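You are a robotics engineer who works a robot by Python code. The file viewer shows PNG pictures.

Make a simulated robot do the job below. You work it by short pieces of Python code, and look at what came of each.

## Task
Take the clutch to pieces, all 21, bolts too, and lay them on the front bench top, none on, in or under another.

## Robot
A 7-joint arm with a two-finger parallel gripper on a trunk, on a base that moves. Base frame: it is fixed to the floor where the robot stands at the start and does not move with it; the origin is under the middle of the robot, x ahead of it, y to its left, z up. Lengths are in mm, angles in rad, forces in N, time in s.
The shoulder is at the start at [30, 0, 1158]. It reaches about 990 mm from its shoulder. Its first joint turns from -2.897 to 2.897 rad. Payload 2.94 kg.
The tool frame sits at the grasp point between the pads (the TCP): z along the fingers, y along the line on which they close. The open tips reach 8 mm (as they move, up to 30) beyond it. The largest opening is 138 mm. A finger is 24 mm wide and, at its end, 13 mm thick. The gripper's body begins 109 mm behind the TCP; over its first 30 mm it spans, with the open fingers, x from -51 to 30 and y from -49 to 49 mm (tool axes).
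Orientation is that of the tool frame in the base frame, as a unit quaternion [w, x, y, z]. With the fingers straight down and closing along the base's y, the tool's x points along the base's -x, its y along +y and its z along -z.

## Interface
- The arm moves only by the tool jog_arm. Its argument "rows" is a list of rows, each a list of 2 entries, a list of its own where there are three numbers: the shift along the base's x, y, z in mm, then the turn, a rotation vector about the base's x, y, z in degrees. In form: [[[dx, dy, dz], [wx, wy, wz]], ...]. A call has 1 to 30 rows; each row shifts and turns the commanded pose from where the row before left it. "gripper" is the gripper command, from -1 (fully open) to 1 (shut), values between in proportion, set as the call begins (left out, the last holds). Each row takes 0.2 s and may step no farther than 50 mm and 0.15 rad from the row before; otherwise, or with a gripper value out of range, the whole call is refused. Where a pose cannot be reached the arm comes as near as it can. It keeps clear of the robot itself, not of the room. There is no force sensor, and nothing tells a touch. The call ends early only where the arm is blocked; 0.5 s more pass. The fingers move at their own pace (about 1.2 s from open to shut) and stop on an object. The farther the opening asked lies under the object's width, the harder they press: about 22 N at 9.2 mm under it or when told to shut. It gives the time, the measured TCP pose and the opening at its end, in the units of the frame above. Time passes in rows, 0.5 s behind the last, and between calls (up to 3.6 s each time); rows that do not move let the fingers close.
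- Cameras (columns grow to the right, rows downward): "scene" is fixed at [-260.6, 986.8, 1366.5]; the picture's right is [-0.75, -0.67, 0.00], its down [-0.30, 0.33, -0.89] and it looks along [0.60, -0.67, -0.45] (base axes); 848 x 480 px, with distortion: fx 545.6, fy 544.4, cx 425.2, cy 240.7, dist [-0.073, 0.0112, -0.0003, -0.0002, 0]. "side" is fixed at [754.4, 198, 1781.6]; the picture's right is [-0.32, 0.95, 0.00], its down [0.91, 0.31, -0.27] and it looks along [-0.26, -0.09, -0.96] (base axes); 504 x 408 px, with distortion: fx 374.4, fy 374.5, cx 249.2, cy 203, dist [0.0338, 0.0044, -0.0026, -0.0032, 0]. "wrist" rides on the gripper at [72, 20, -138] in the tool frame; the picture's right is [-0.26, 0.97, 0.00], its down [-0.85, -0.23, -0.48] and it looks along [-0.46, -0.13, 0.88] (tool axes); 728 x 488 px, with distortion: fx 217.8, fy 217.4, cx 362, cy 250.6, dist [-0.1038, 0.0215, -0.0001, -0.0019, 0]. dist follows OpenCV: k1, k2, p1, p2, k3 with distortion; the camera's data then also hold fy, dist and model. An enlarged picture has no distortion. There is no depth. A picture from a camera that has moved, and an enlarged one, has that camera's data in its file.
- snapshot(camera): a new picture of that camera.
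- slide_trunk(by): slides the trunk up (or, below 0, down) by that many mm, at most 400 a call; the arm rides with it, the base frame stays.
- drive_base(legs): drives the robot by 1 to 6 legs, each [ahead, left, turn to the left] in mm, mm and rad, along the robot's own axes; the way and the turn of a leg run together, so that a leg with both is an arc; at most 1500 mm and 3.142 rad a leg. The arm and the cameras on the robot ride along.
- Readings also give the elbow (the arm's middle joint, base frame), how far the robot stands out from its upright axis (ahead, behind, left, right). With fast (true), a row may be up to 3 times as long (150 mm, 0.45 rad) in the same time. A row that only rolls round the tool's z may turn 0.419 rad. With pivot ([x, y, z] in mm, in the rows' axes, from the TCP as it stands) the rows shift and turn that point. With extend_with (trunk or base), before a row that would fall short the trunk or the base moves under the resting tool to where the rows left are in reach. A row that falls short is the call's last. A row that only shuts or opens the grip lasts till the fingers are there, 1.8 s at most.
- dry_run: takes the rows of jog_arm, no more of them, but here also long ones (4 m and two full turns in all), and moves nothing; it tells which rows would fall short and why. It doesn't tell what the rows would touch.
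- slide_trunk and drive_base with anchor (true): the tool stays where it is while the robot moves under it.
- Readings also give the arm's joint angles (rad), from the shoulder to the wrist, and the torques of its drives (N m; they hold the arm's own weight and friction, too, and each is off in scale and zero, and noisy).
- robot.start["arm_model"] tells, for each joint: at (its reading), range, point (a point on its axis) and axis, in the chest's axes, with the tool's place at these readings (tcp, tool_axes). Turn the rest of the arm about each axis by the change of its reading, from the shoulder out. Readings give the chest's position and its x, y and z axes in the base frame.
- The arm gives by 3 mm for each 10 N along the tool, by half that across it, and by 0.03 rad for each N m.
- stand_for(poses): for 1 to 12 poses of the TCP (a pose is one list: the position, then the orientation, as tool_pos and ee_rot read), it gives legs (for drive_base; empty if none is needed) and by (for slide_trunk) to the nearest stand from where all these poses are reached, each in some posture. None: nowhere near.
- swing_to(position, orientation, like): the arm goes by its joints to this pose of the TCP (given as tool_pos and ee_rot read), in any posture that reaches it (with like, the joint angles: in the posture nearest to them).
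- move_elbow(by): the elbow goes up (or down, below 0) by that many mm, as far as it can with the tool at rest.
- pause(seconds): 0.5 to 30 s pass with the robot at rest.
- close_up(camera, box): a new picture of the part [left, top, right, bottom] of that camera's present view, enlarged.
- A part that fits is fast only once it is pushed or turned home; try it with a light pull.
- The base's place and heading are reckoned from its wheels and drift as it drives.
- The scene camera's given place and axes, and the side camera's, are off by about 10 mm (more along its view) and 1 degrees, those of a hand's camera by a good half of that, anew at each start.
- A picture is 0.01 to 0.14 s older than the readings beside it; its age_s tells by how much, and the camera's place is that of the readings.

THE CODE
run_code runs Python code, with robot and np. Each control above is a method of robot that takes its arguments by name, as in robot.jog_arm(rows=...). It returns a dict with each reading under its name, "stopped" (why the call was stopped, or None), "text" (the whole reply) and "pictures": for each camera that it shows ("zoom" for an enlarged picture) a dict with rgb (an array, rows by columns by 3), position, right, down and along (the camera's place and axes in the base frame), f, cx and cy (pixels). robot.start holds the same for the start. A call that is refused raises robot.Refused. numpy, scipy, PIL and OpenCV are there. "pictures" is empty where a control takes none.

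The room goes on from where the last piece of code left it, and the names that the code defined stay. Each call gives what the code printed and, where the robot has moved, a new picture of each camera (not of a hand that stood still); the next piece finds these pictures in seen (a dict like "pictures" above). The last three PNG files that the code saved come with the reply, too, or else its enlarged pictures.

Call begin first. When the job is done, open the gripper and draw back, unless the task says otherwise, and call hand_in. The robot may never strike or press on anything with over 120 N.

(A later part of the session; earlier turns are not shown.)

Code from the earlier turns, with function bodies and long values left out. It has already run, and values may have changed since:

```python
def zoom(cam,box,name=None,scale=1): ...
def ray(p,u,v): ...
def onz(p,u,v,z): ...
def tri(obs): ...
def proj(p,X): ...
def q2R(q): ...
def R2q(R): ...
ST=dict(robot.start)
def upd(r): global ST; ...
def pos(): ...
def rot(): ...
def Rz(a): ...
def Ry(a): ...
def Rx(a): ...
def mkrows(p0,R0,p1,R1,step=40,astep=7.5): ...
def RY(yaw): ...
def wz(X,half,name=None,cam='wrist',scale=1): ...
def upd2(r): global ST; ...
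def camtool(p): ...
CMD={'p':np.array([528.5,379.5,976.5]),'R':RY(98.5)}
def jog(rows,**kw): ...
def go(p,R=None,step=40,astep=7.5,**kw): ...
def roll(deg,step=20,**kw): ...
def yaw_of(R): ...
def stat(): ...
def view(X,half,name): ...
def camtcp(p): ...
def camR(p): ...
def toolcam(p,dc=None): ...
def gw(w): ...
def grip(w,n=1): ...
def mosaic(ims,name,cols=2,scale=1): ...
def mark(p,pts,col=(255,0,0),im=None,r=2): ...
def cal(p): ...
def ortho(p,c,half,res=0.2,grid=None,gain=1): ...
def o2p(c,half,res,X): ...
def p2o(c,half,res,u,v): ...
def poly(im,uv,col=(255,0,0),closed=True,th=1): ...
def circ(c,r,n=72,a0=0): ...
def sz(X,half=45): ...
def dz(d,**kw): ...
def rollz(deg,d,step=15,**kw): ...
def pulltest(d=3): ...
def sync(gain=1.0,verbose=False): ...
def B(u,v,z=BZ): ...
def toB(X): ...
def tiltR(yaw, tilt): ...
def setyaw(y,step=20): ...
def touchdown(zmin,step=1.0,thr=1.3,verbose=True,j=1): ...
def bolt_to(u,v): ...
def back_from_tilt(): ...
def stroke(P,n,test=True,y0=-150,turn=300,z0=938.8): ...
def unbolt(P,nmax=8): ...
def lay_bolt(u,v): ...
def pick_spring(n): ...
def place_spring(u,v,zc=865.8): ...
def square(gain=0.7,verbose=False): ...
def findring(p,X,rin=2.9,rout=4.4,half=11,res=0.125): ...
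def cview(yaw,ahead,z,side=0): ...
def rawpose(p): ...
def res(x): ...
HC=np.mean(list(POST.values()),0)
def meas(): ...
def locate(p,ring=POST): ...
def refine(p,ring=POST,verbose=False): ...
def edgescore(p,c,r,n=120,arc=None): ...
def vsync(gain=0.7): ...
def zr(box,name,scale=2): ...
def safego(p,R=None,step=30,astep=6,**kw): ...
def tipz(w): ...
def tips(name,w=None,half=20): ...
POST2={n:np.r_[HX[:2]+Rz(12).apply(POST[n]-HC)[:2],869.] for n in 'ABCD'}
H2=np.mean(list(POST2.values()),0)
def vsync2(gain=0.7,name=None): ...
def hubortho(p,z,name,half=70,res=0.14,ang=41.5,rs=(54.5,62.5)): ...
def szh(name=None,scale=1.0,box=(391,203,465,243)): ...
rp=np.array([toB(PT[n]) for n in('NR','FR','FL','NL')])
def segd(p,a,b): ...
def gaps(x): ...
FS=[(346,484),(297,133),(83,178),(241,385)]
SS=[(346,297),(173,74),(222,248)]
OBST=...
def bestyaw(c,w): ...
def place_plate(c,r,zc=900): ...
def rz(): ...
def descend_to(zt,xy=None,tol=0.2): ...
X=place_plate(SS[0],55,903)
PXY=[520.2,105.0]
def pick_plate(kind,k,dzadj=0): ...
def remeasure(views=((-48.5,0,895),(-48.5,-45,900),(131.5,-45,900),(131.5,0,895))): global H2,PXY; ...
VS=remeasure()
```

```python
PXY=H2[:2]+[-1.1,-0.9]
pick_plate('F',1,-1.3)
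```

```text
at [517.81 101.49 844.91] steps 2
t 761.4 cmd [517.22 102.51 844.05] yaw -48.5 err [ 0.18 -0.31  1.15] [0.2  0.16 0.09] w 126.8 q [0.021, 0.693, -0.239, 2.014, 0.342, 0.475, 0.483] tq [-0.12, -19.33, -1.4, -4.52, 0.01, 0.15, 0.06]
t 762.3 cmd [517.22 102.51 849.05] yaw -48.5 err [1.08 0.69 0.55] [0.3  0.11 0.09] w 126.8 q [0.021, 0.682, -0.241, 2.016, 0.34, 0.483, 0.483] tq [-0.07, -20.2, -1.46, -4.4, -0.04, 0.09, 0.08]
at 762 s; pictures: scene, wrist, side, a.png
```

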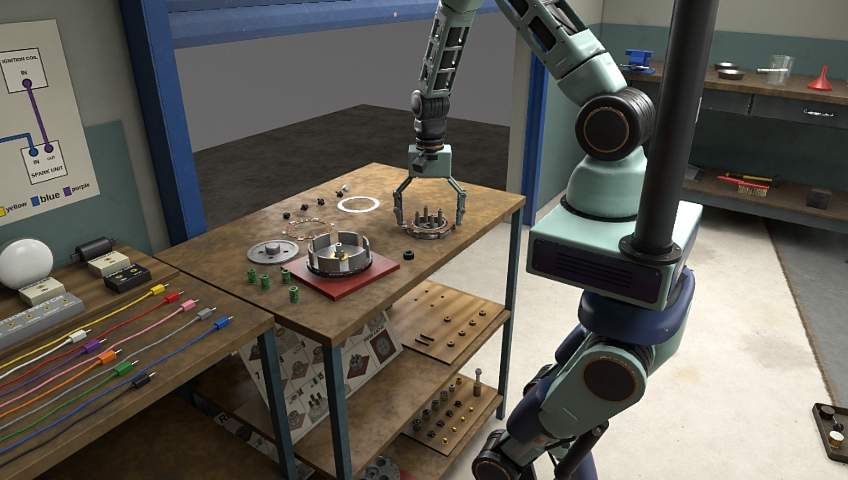

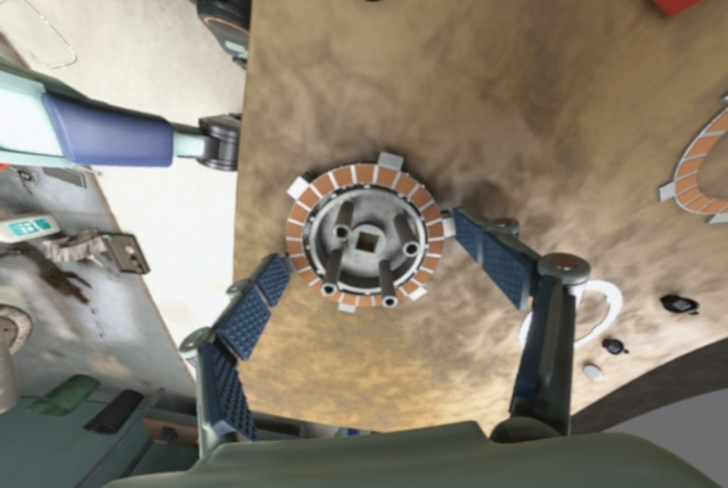

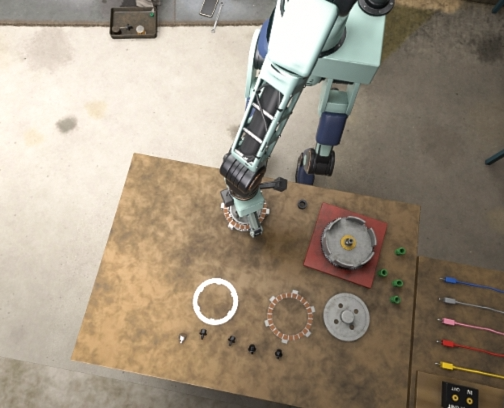

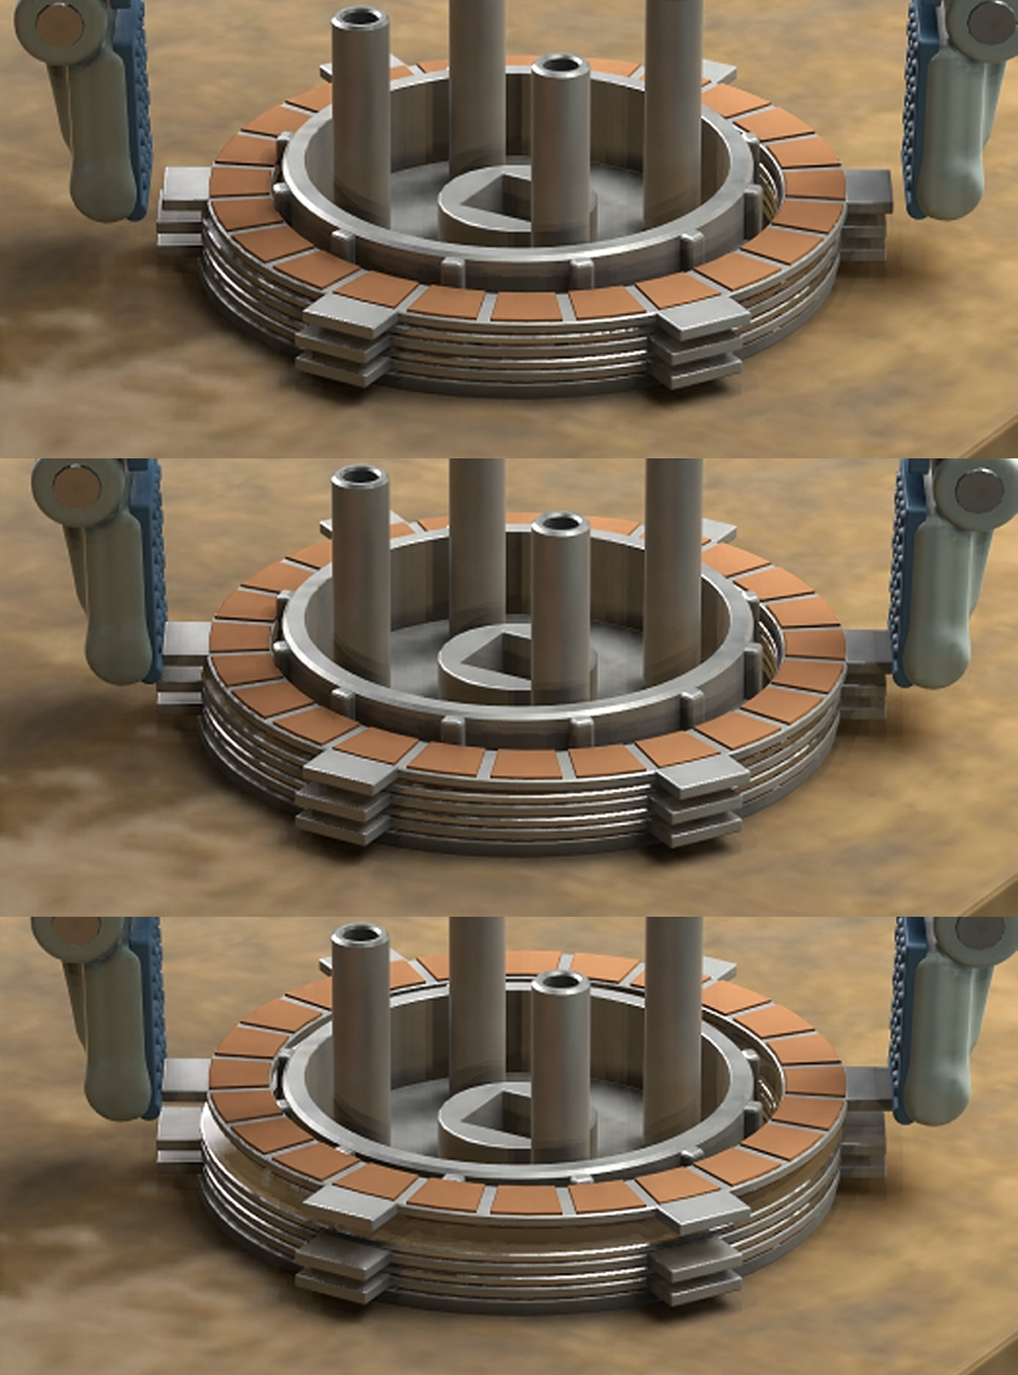

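```python
dz(8,step=2);go(np.r_[CMD['p'][:2],900],step=7);assert ST['width']>125
X=place_plate(FS[1],63,900)
p=view(X,90,'b.png')
PXY=H2[:2]+[-0.4,-0.4]
pick_plate('S',1,-0.3)
```

```text
yaw -20 clear 32.93845650619251
True [740.2 -56.2 833.6] 126.8
at [517.57 103.26 848.38] steps 2
t 787.1 cmd [517.92 103.01 848.92] yaw -18.5 err [-0.02  1.19 -2.02] [-0.13 -0.09  0.08] w 112.1 q [0.094, 0.672, -0.145, 2.021, 0.204, 0.461, 0.084] tq [0.44, -20.28, -0.41, -4.05, 0.08, -0.07, 0.01]
t 788.1 cmd [517.92 103.01 853.92] yaw -18.5 err [-1.22  0.69 -1.32] [-0.13 -0.09  0.08] w 112.1 q [0.089, 0.66, -0.15, 2.023, 0.201, 0.471, 0.089] tq [0.05, -20.54, -0.94, -4.58, -0.04, 0.1, 0.06]
at 788 s; pictures: scene, wrist, side, b.png, a.png
```

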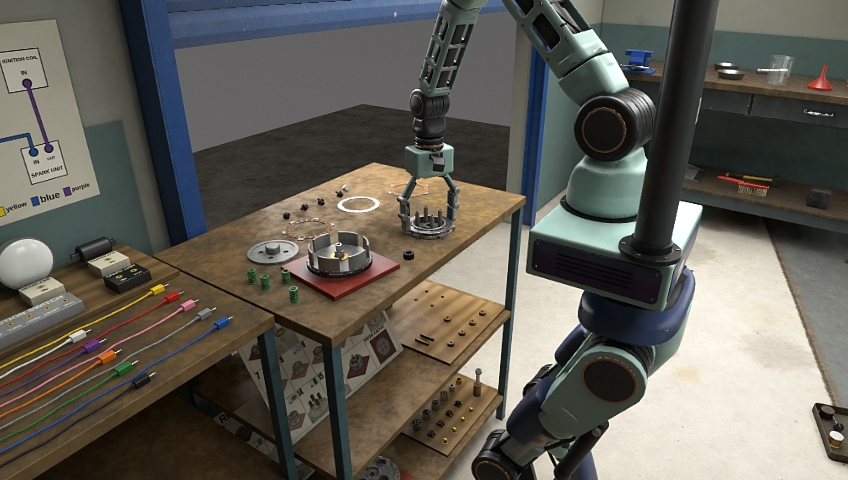

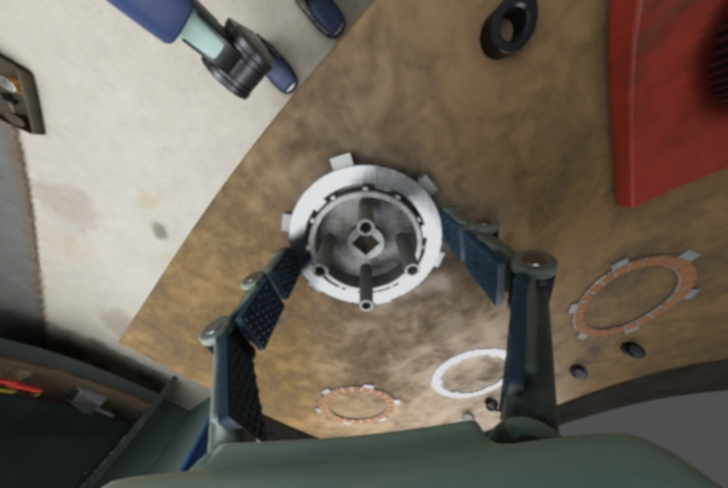

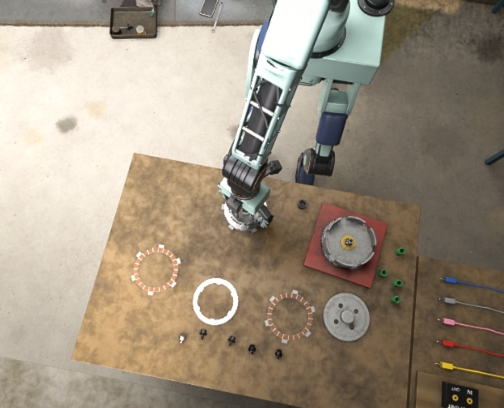

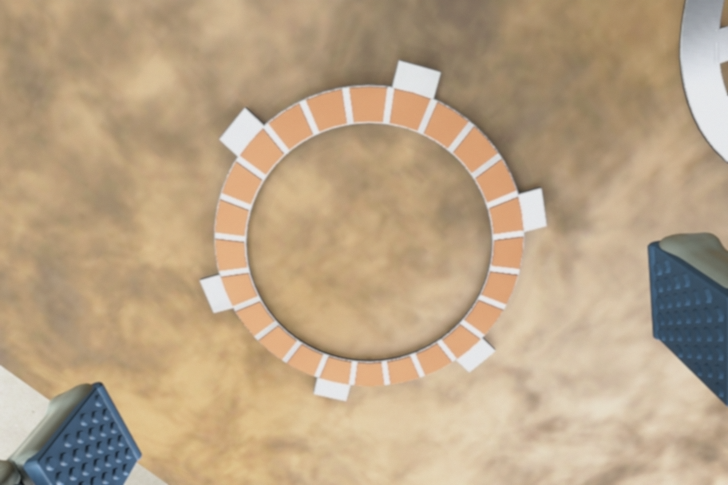

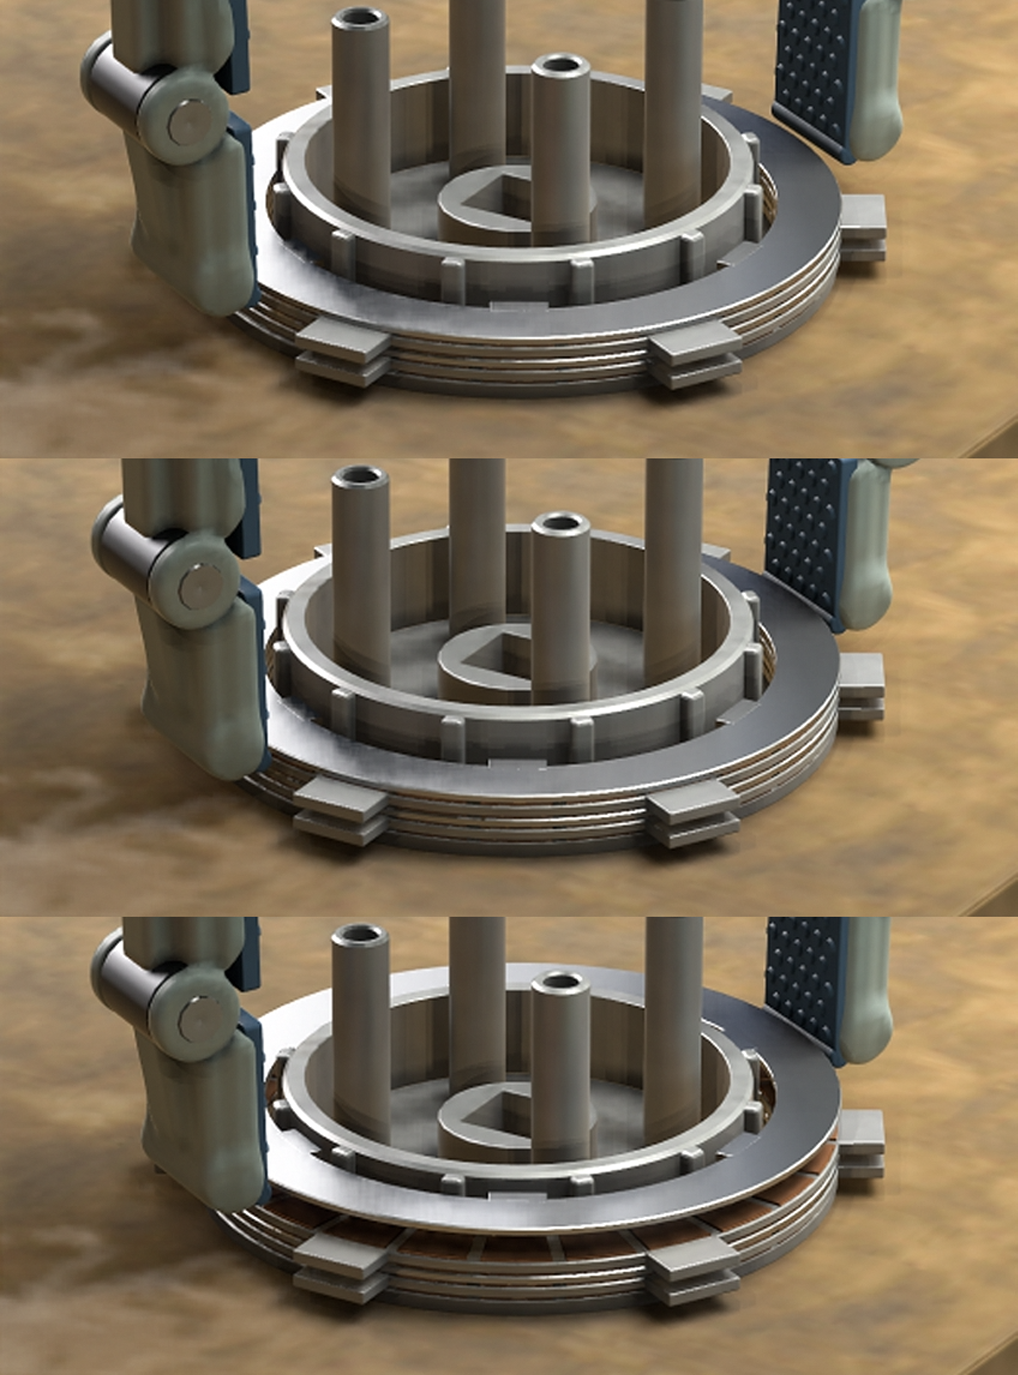

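```python
def bestyaw(c,w):
    out=[]
    for y in np.arange(-90,91,5):
        a=np.radians(y+90-8.4);e=np.array([np.cos(a),np.sin(a)]);n=np.array([-e[1],e[0]])
        pts=np.array([np.array(c)+s*r*e+l*n for s in(1,-1) for r in(w/2,w/2+10,w/2+19) for l in(-13,0,13)])
        d=min(np.min(np.linalg.norm(pts-o,axis=1))-r for o,r in OBST)
        d=min(d,min(segd(p,rp[k],rp[(k+1)%4]) for k in range(4) for p in pts)-8,pts.min()+10)
        out.append((min(d,25)-0.02*abs(y+20),y,d))
    return max(out)[1:]
dz(10,step=2);go(np.r_[CMD['p'][:2],903],step=6);assert ST['width']>111
X=place_plate((173,76),55,903)
p=view(X,90,'b.png')
pick_plate('F',2,-1.3)
```

```text
yaw 55 clear 24.98861159150536
True [ 623.6 -131.7  839.8] 112.1
at [517.96 103.12 840.37] steps 2
t 814.7 cmd [517.92 103.01 840.3 ] yaw -48.5 err [ 0.98  0.99 -2.  ] [ 0.06 -0.15 -0.17] w 126.8 q [0.042, 0.7, -0.208, 2.014, 0.314, 0.456, 0.517] tq [0.21, -20.3, -1.23, -4.31, -0.01, 0.01, 0.05]
t 815.8 cmd [517.92 103.01 845.3 ] yaw -48.5 err [0.18 0.59 0.1 ] [ 0.06 -0.15 -0.17] w 126.8 q [0.037, 0.686, -0.215, 2.016, 0.309, 0.468, 0.52] tq [-0.13, -20.57, -1.38, -4.39, -0.05, 0.14, 0.08]
at 816 s; pictures: scene, wrist, side, b.png, a.png
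```

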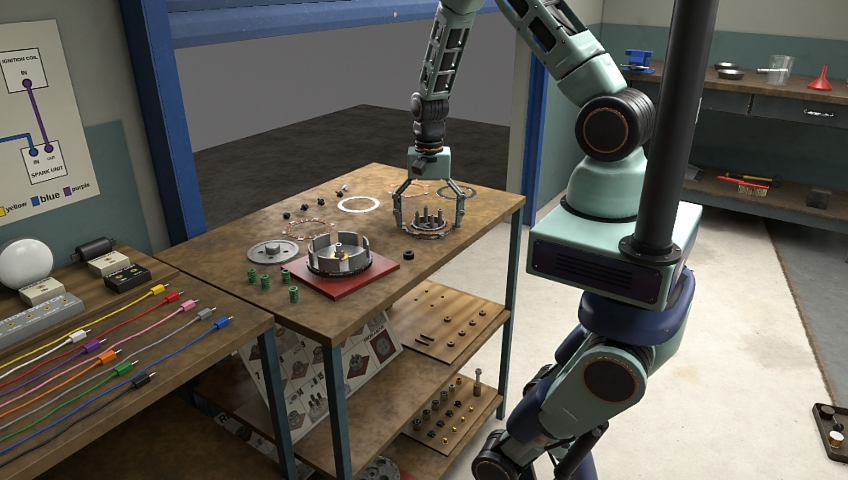

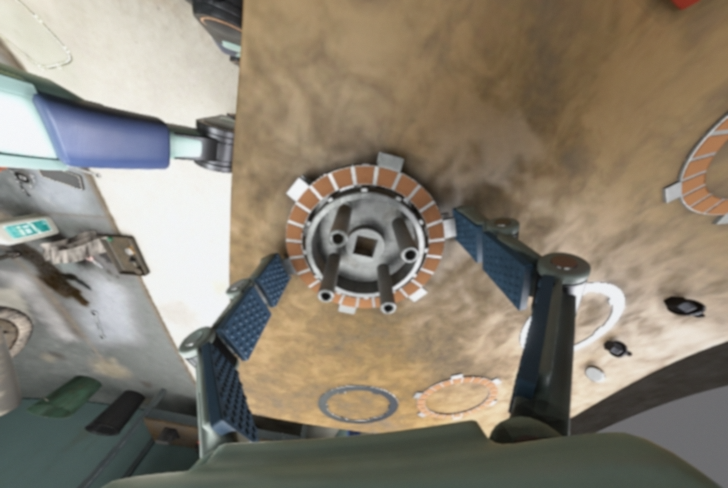

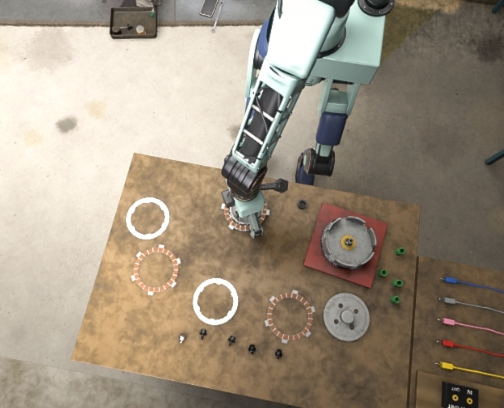

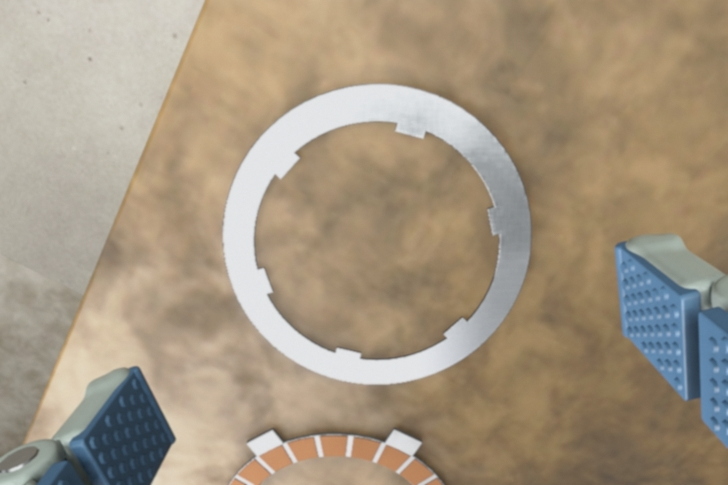

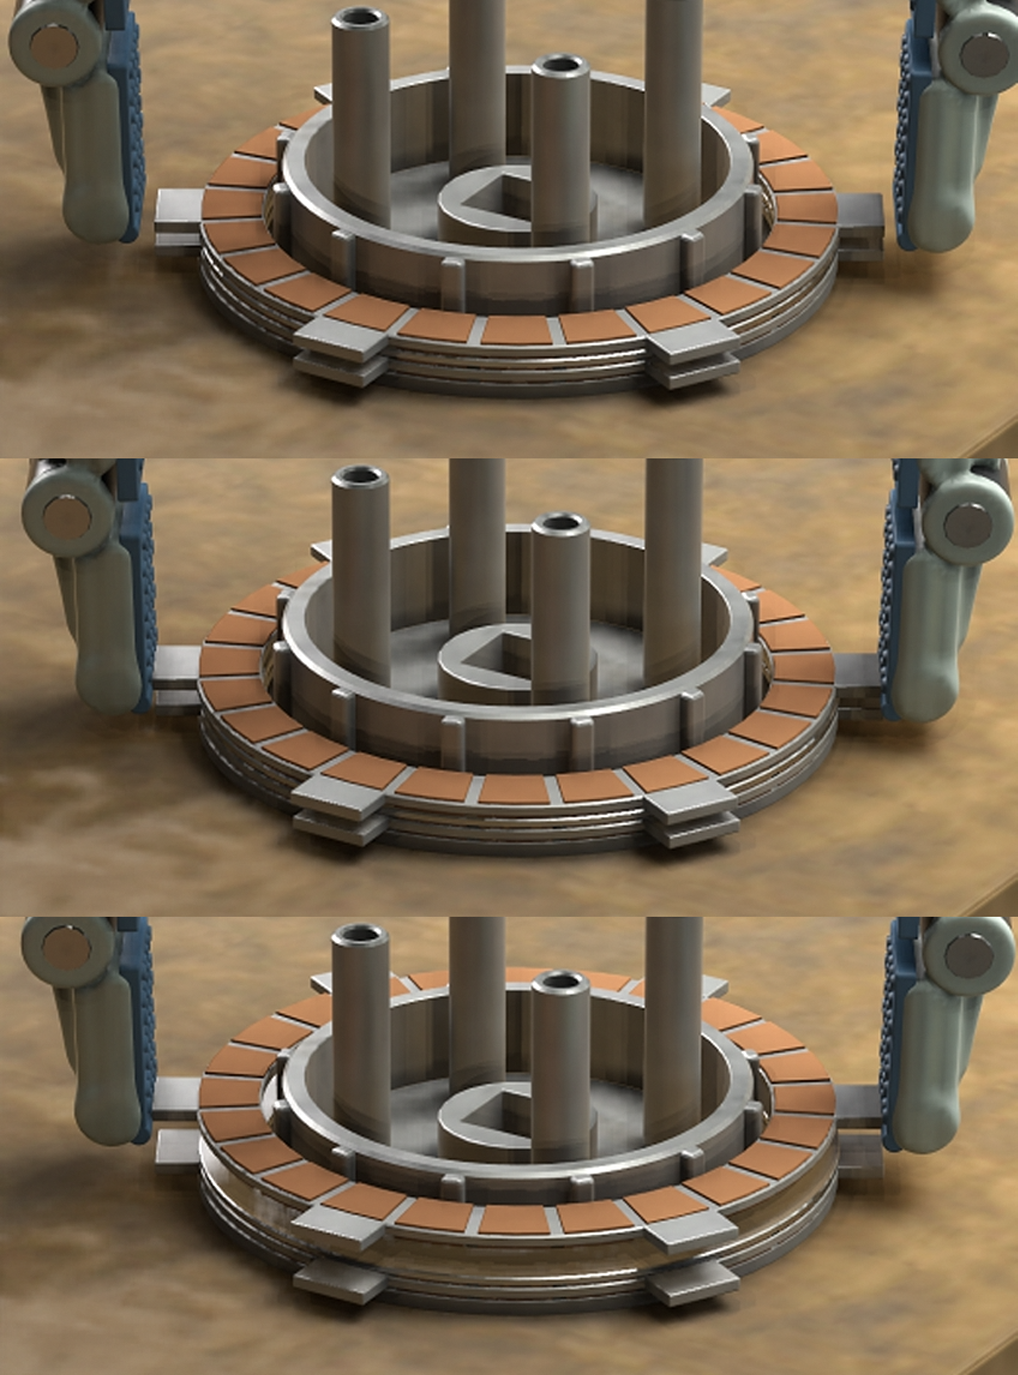

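```python
dz(12,step=2);go(np.r_[CMD['p'][:2],900],step=7);assert ST['width']>125
X=place_plate(FS[2],63,900)
p=view(X,90,'b.png')
PXY=H2[:2]+[-0.3,-0.3]
pick_plate('S',2,-0.5)
```

```text
yaw -40 clear 22.750396578441826
True [519.2 -43.  833.5] 126.8
at [517.9  103.24 844.02] steps 3
t 839.0 cmd [518.02 103.11 843.25] yaw -18.5 err [-0.22  0.19 -0.35] [ 0.04  0.23 -0.26] w 111.9 q [0.124, 0.682, -0.108, 2.012, 0.154, 0.457, 0.133] tq [0.34, -20.35, -0.56, -4.17, 0.0, 0.07, 0.03]
t 840.0 cmd [518.02 103.11 848.25] yaw -18.5 err [-1.32 -0.31 -2.05] [ 0.04  0.23 -0.26] w 111.9 q [0.124, 0.672, -0.11, 2.016, 0.152, 0.466, 0.133] tq [0.07, -20.68, -0.88, -4.81, -0.04, 0.15, 0.09]
at 840 s; pictures: scene, wrist, side, b.png, a.png
```

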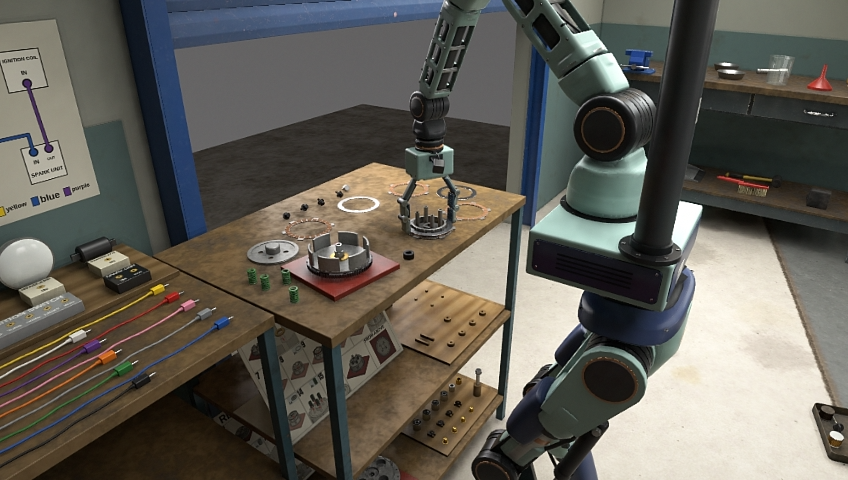

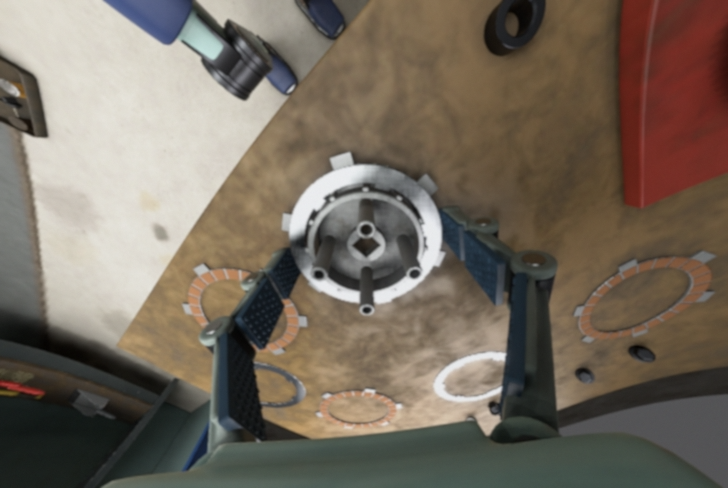

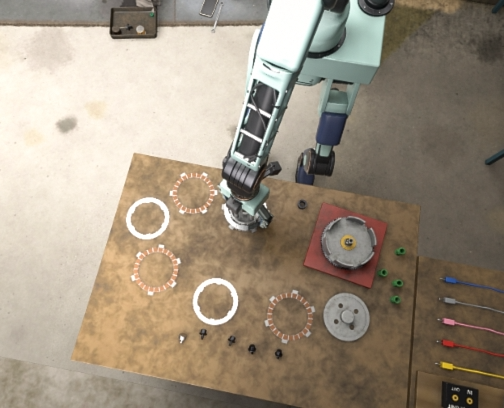

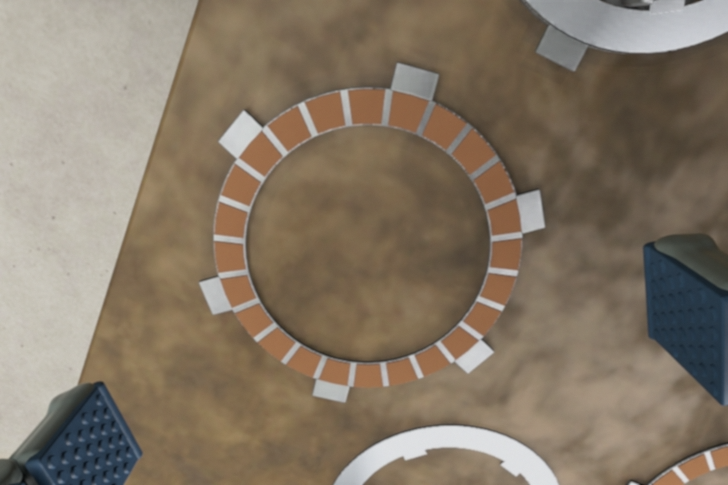

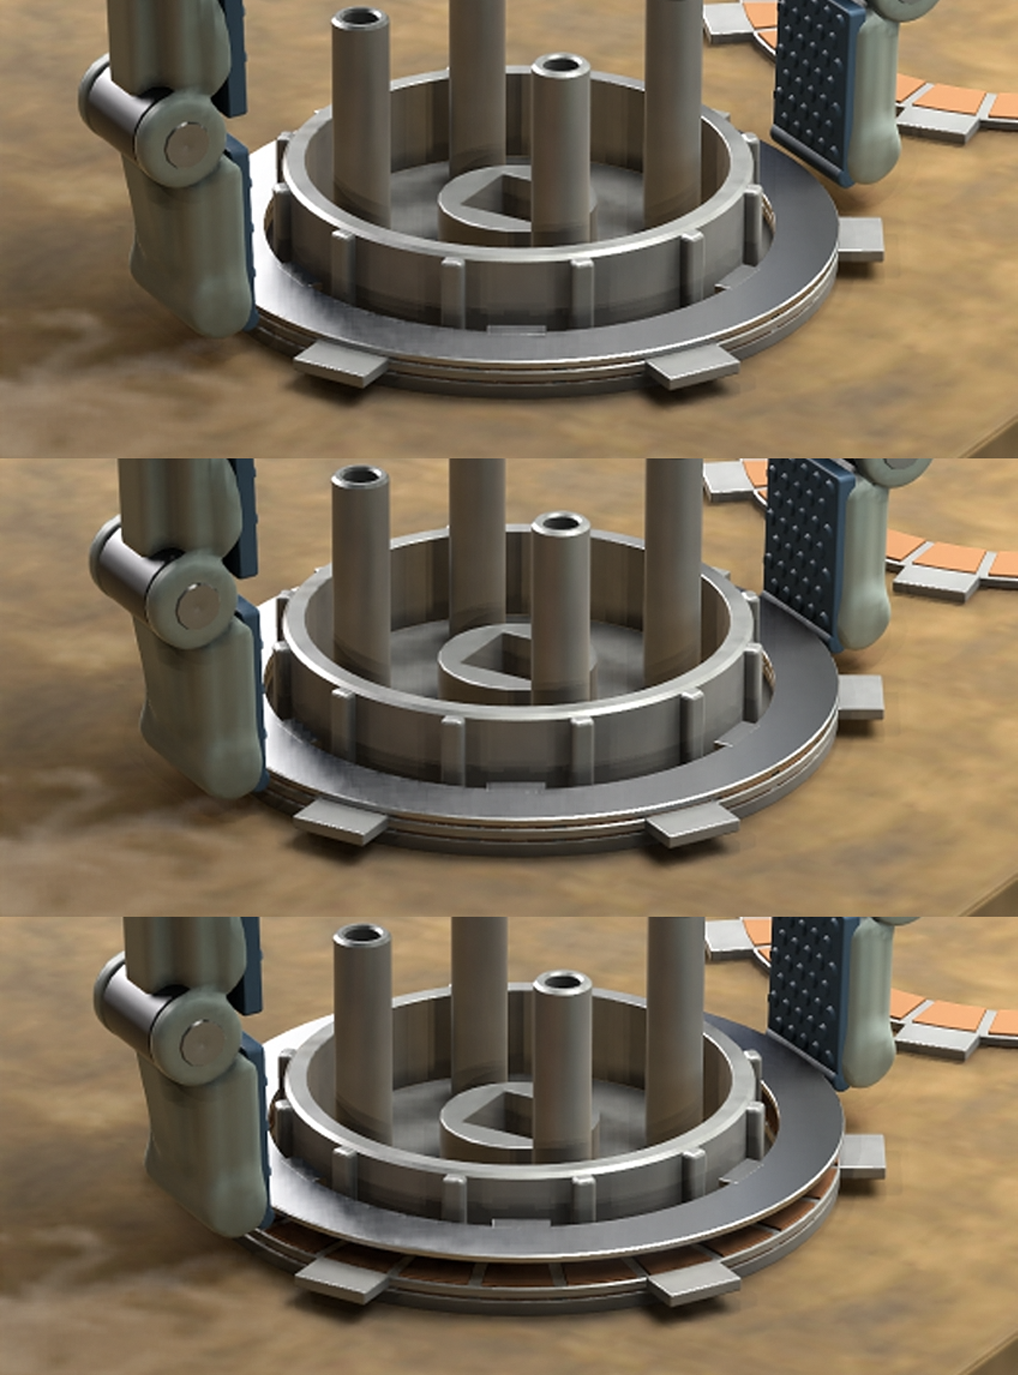

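```python
go(CMD['p']+[0.4,0.2,0])
for k in range(3):
    dz(5,step=1.5);print(ST['width'],ST['joint torques'][1],pos())
    assert ST['width']>111
go(np.r_[CMD['p'][:2],903],step=6);assert ST['width']>111
X=place_plate(SS[2],55,903)
p=view(X,90,'b.png')
pick_plate('F',3,-1.1)
```

```text
111.9 -19.87 [517.8 102.7 850.7]
111.9 -20.2 [518.2 105.1 857.2]
111.9 -19.96 [519.  103.  863.2]
yaw -15 clear 28.59187978738781
True [648.2  46.3 839.4] 111.9
at [517.98 102.74 836.04] steps 3
t 863.9 cmd [518.02 103.11 835.58] yaw -48.5 err [ 0.08 -0.61  0.12] [ 0.15  0.06 -0.17] w 126.7 q [0.044, 0.714, -0.208, 2.012, 0.323, 0.447, 0.506] tq [-0.04, -20.14, -1.35, -4.28, -0.04, 0.16, 0.08]
t 864.8 cmd [518.02 103.11 840.58] yaw -48.5 err [-0.42 -1.51 -0.88] [ 0.21 -0.09 -0.17] w 126.7 q [0.042, 0.703, -0.211, 2.016, 0.319, 0.456, 0.508] tq [-0.2, -20.77, -1.5, -4.53, -0.05, 0.16, 0.1]
at 865 s; pictures: scene, wrist, side, b.png, a.png
```

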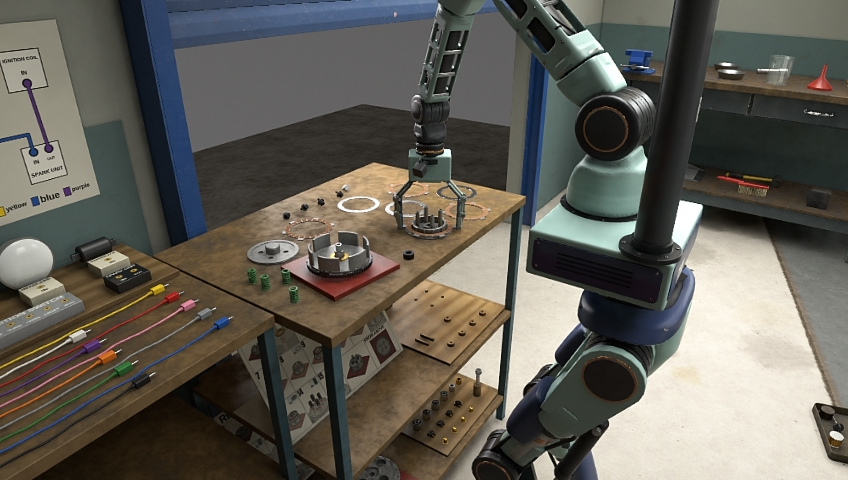

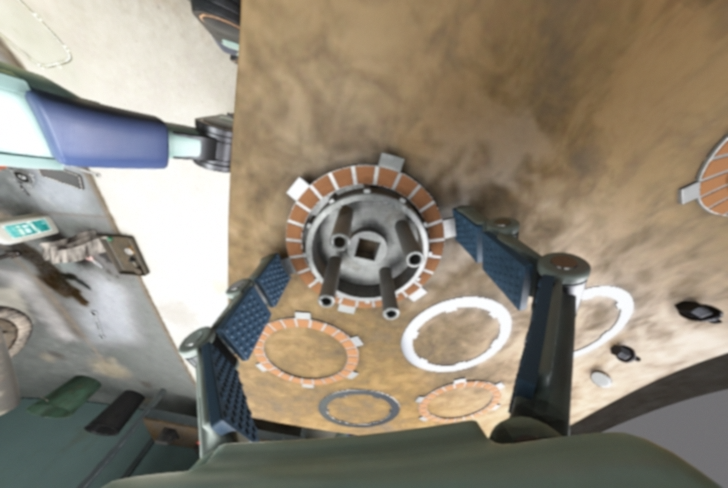

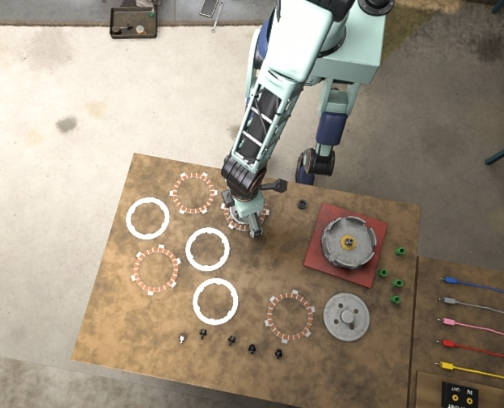

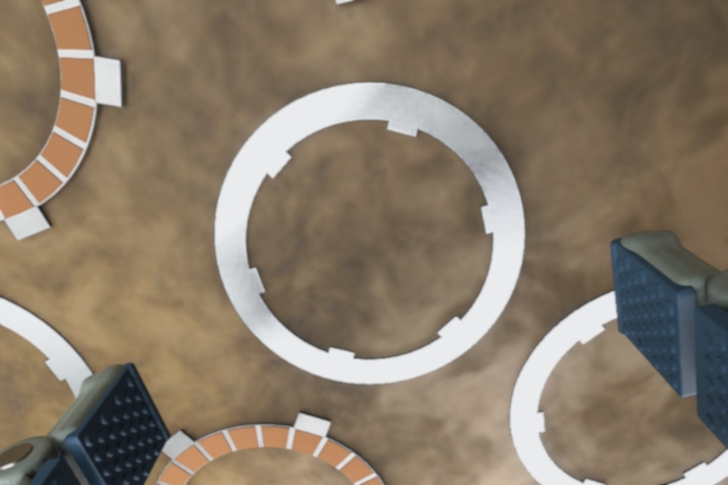

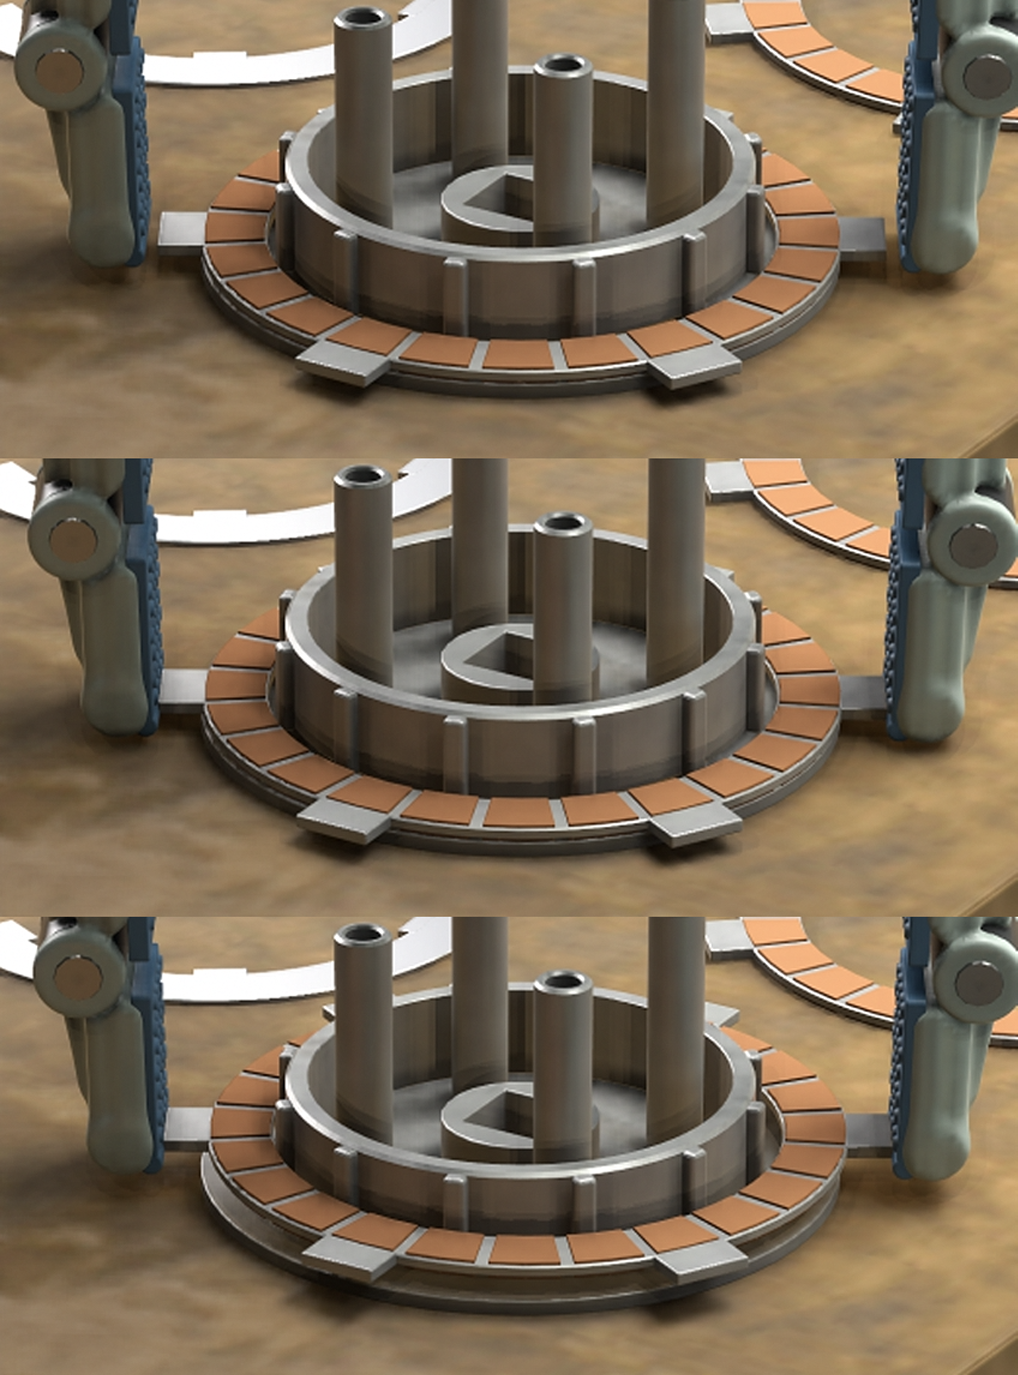

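```python
go(CMD['p']+[0.4,0.4,0]);dz(16,step=2);go(np.r_[CMD['p'][:2],900],step=7);assert ST['width']>125
OBST[0]=((103,323),57)
X=place_plate((238,386),63,900)
p=view(X,100,'b.png')
go([CMD['p'][0],CMD['p'][1],935]);go([HC[0],HC[1],935],gripper=gw(100));sync();square()
WV=[]
SH=np.array([518.4,377.0,881.5])
for y,a,z in((0,-50,925),(0,20,925),(90,0,925),(180,20,925),(-90,0,925)):
    setyaw(y);go(np.r_[HC[:2],z]+RY(y).apply([a,0,0]));WV.append(cal(view([HC[0],HC[1],865],40,None)))
mosaic([w['rgb'] for w in WV[:4]],'a.png',2)
```

```text
yaw -85 clear 18.63891656746428
True [643.6 184.8 834. ] 126.7
at 895 s; pictures: scene, wrist, side, b.png, a.png
```

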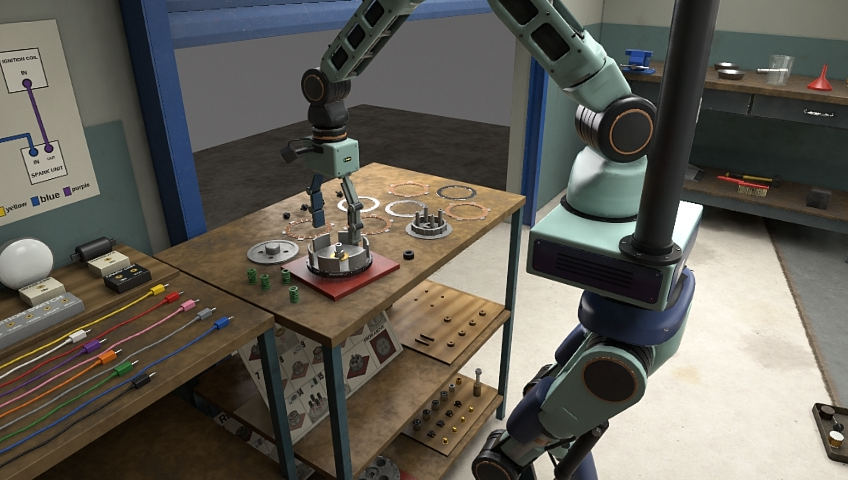

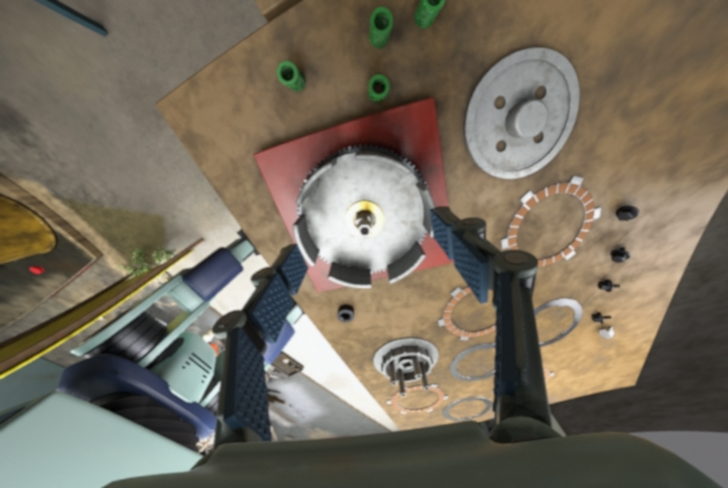

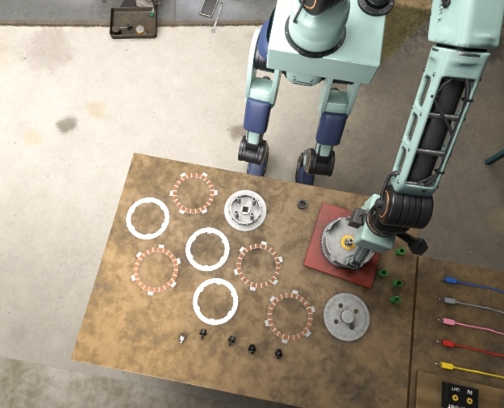

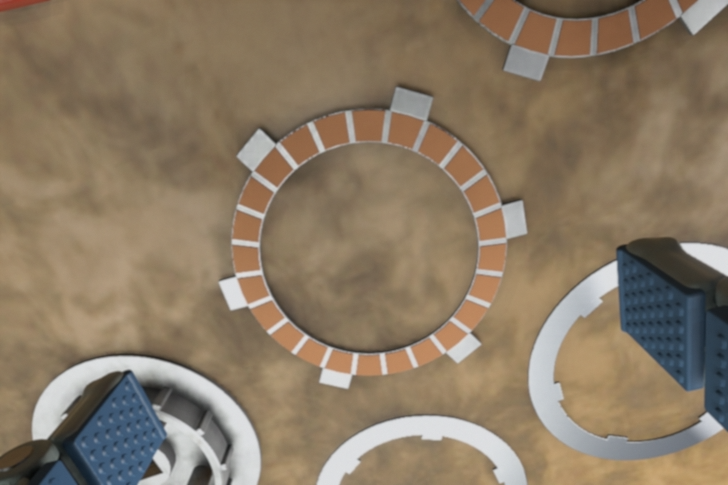

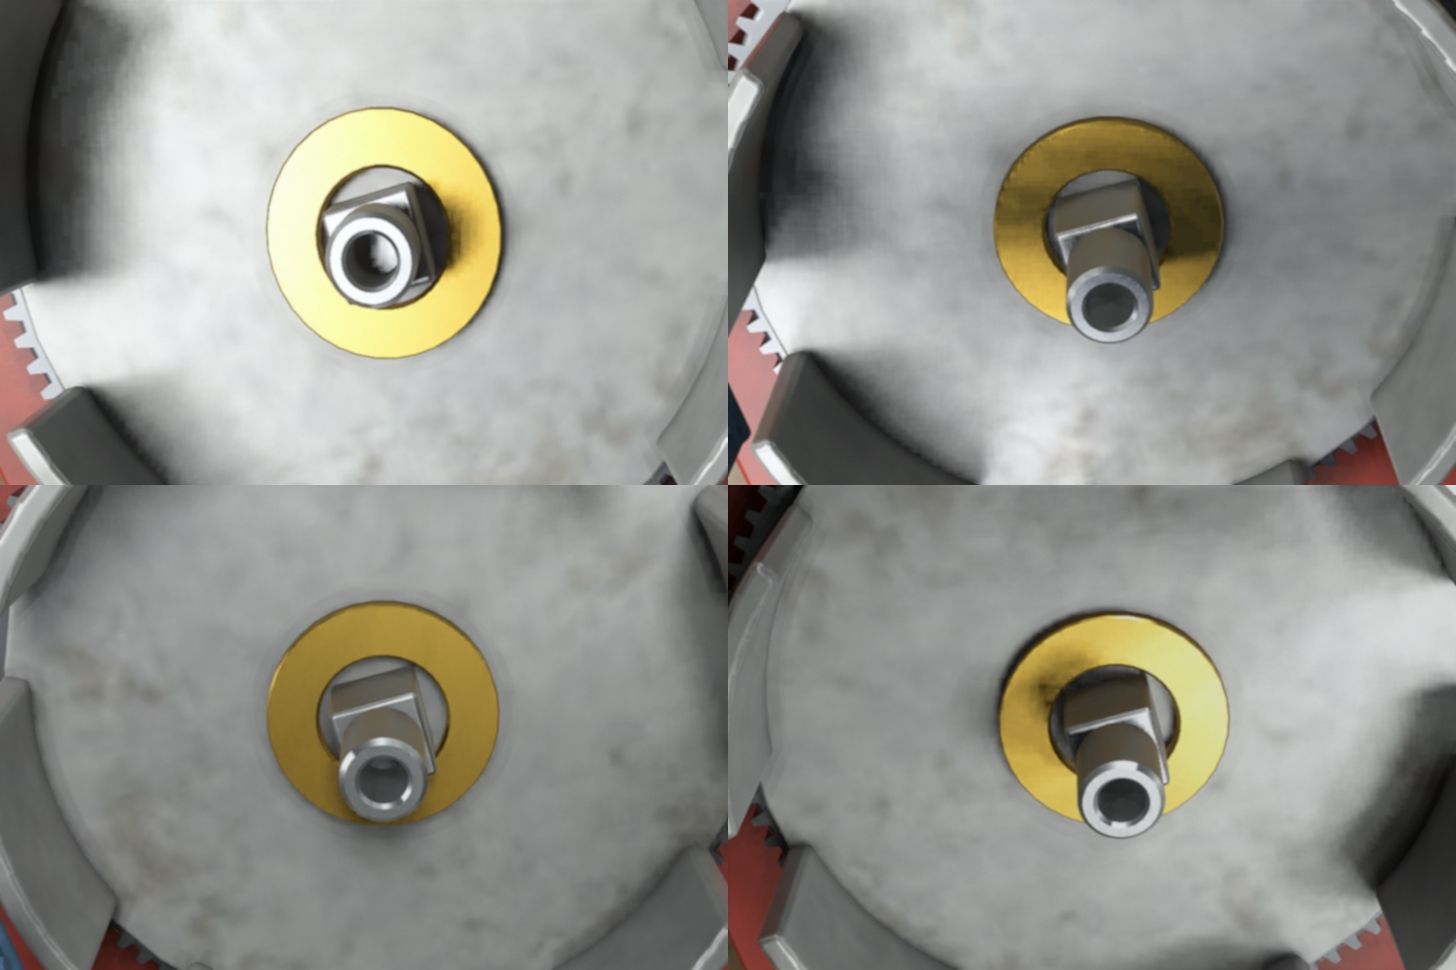

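```python
W,r=tri([(WV[0],384,232),(WV[1],380,223),(WV[2],383,229),(WV[3],386,233)]);print(W,r)
print('dia',np.linalg.norm(onz(WV[0],267,232,W[2])-onz(WV[0],501,232,W[2])))
setyaw(0);go([W[0],W[1],925],gripper=gw(47));square();sync();go([W[0],W[1],895],step=8);sync();square()
zf=W[2]-3+29.3
go([W[0],W[1],zf+4],step=4);print(touchdown(zf-5,thr=1.2));dz(0.6);stat()
a=view(W,35,None)['rgb']
grip(30);stat();b=view(W,35,None)['rgb']
dz(5,step=1.7);stat();c=view(W,35,None)['rgb']
d=zoom('scene',[312,228,367,268])['rgb']
mosaic([a,b,c,d[:,60:788]],'a.png',2)
```

```text
[517.99 377.08 854.35] [1.09, 1.03, 0.4, 0.48]
dia 37.38005466666623
  z 883.6 meas 882.7 tq -22.14
  z 882.6 meas 882.5 tq -22.81
  z 881.6 meas 882.0 tq -22.15
  z 880.6 meas 881.6 tq -21.93
  z 879.6 meas 881.6 tq -19.54
True
t 903.3 cmd [517.99 377.08 880.25] yaw -0.0 err [ 1.51 -0.18  1.35] [ 0.11 -0.11  0.  ] w 47.8 q [-0.426, 0.709, -0.084, 1.778, 0.089, 0.66, 0.445] tq [0.33, -19.49, -0.57, -4.17, -0.02, 0.41, 0.05]
t 904.1 cmd [517.99 377.08 880.25] yaw -0.0 err [ 1.61 -0.48  1.45] [ 0.11 -0.11  0.  ] w 38.1 q [-0.426, 0.707, -0.086, 1.78, 0.089, 0.658, 0.445] tq [0.27, -19.6, -0.32, -4.91, 0.05, -0.18, 0.02]
t 905.2 cmd [517.99 377.08 885.25] yaw -0.0 err [ 1.11 -0.48  0.45] [ 0.11 -0.11  0.  ] w 38.1 q [-0.428, 0.698, -0.086, 1.782, 0.089, 0.665, 0.445] tq [0.05, -22.6, -0.76, -5.47, -0.07, 0.39, 0.08]
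at 905 s; pictures: scene, wrist, side, a.png
```

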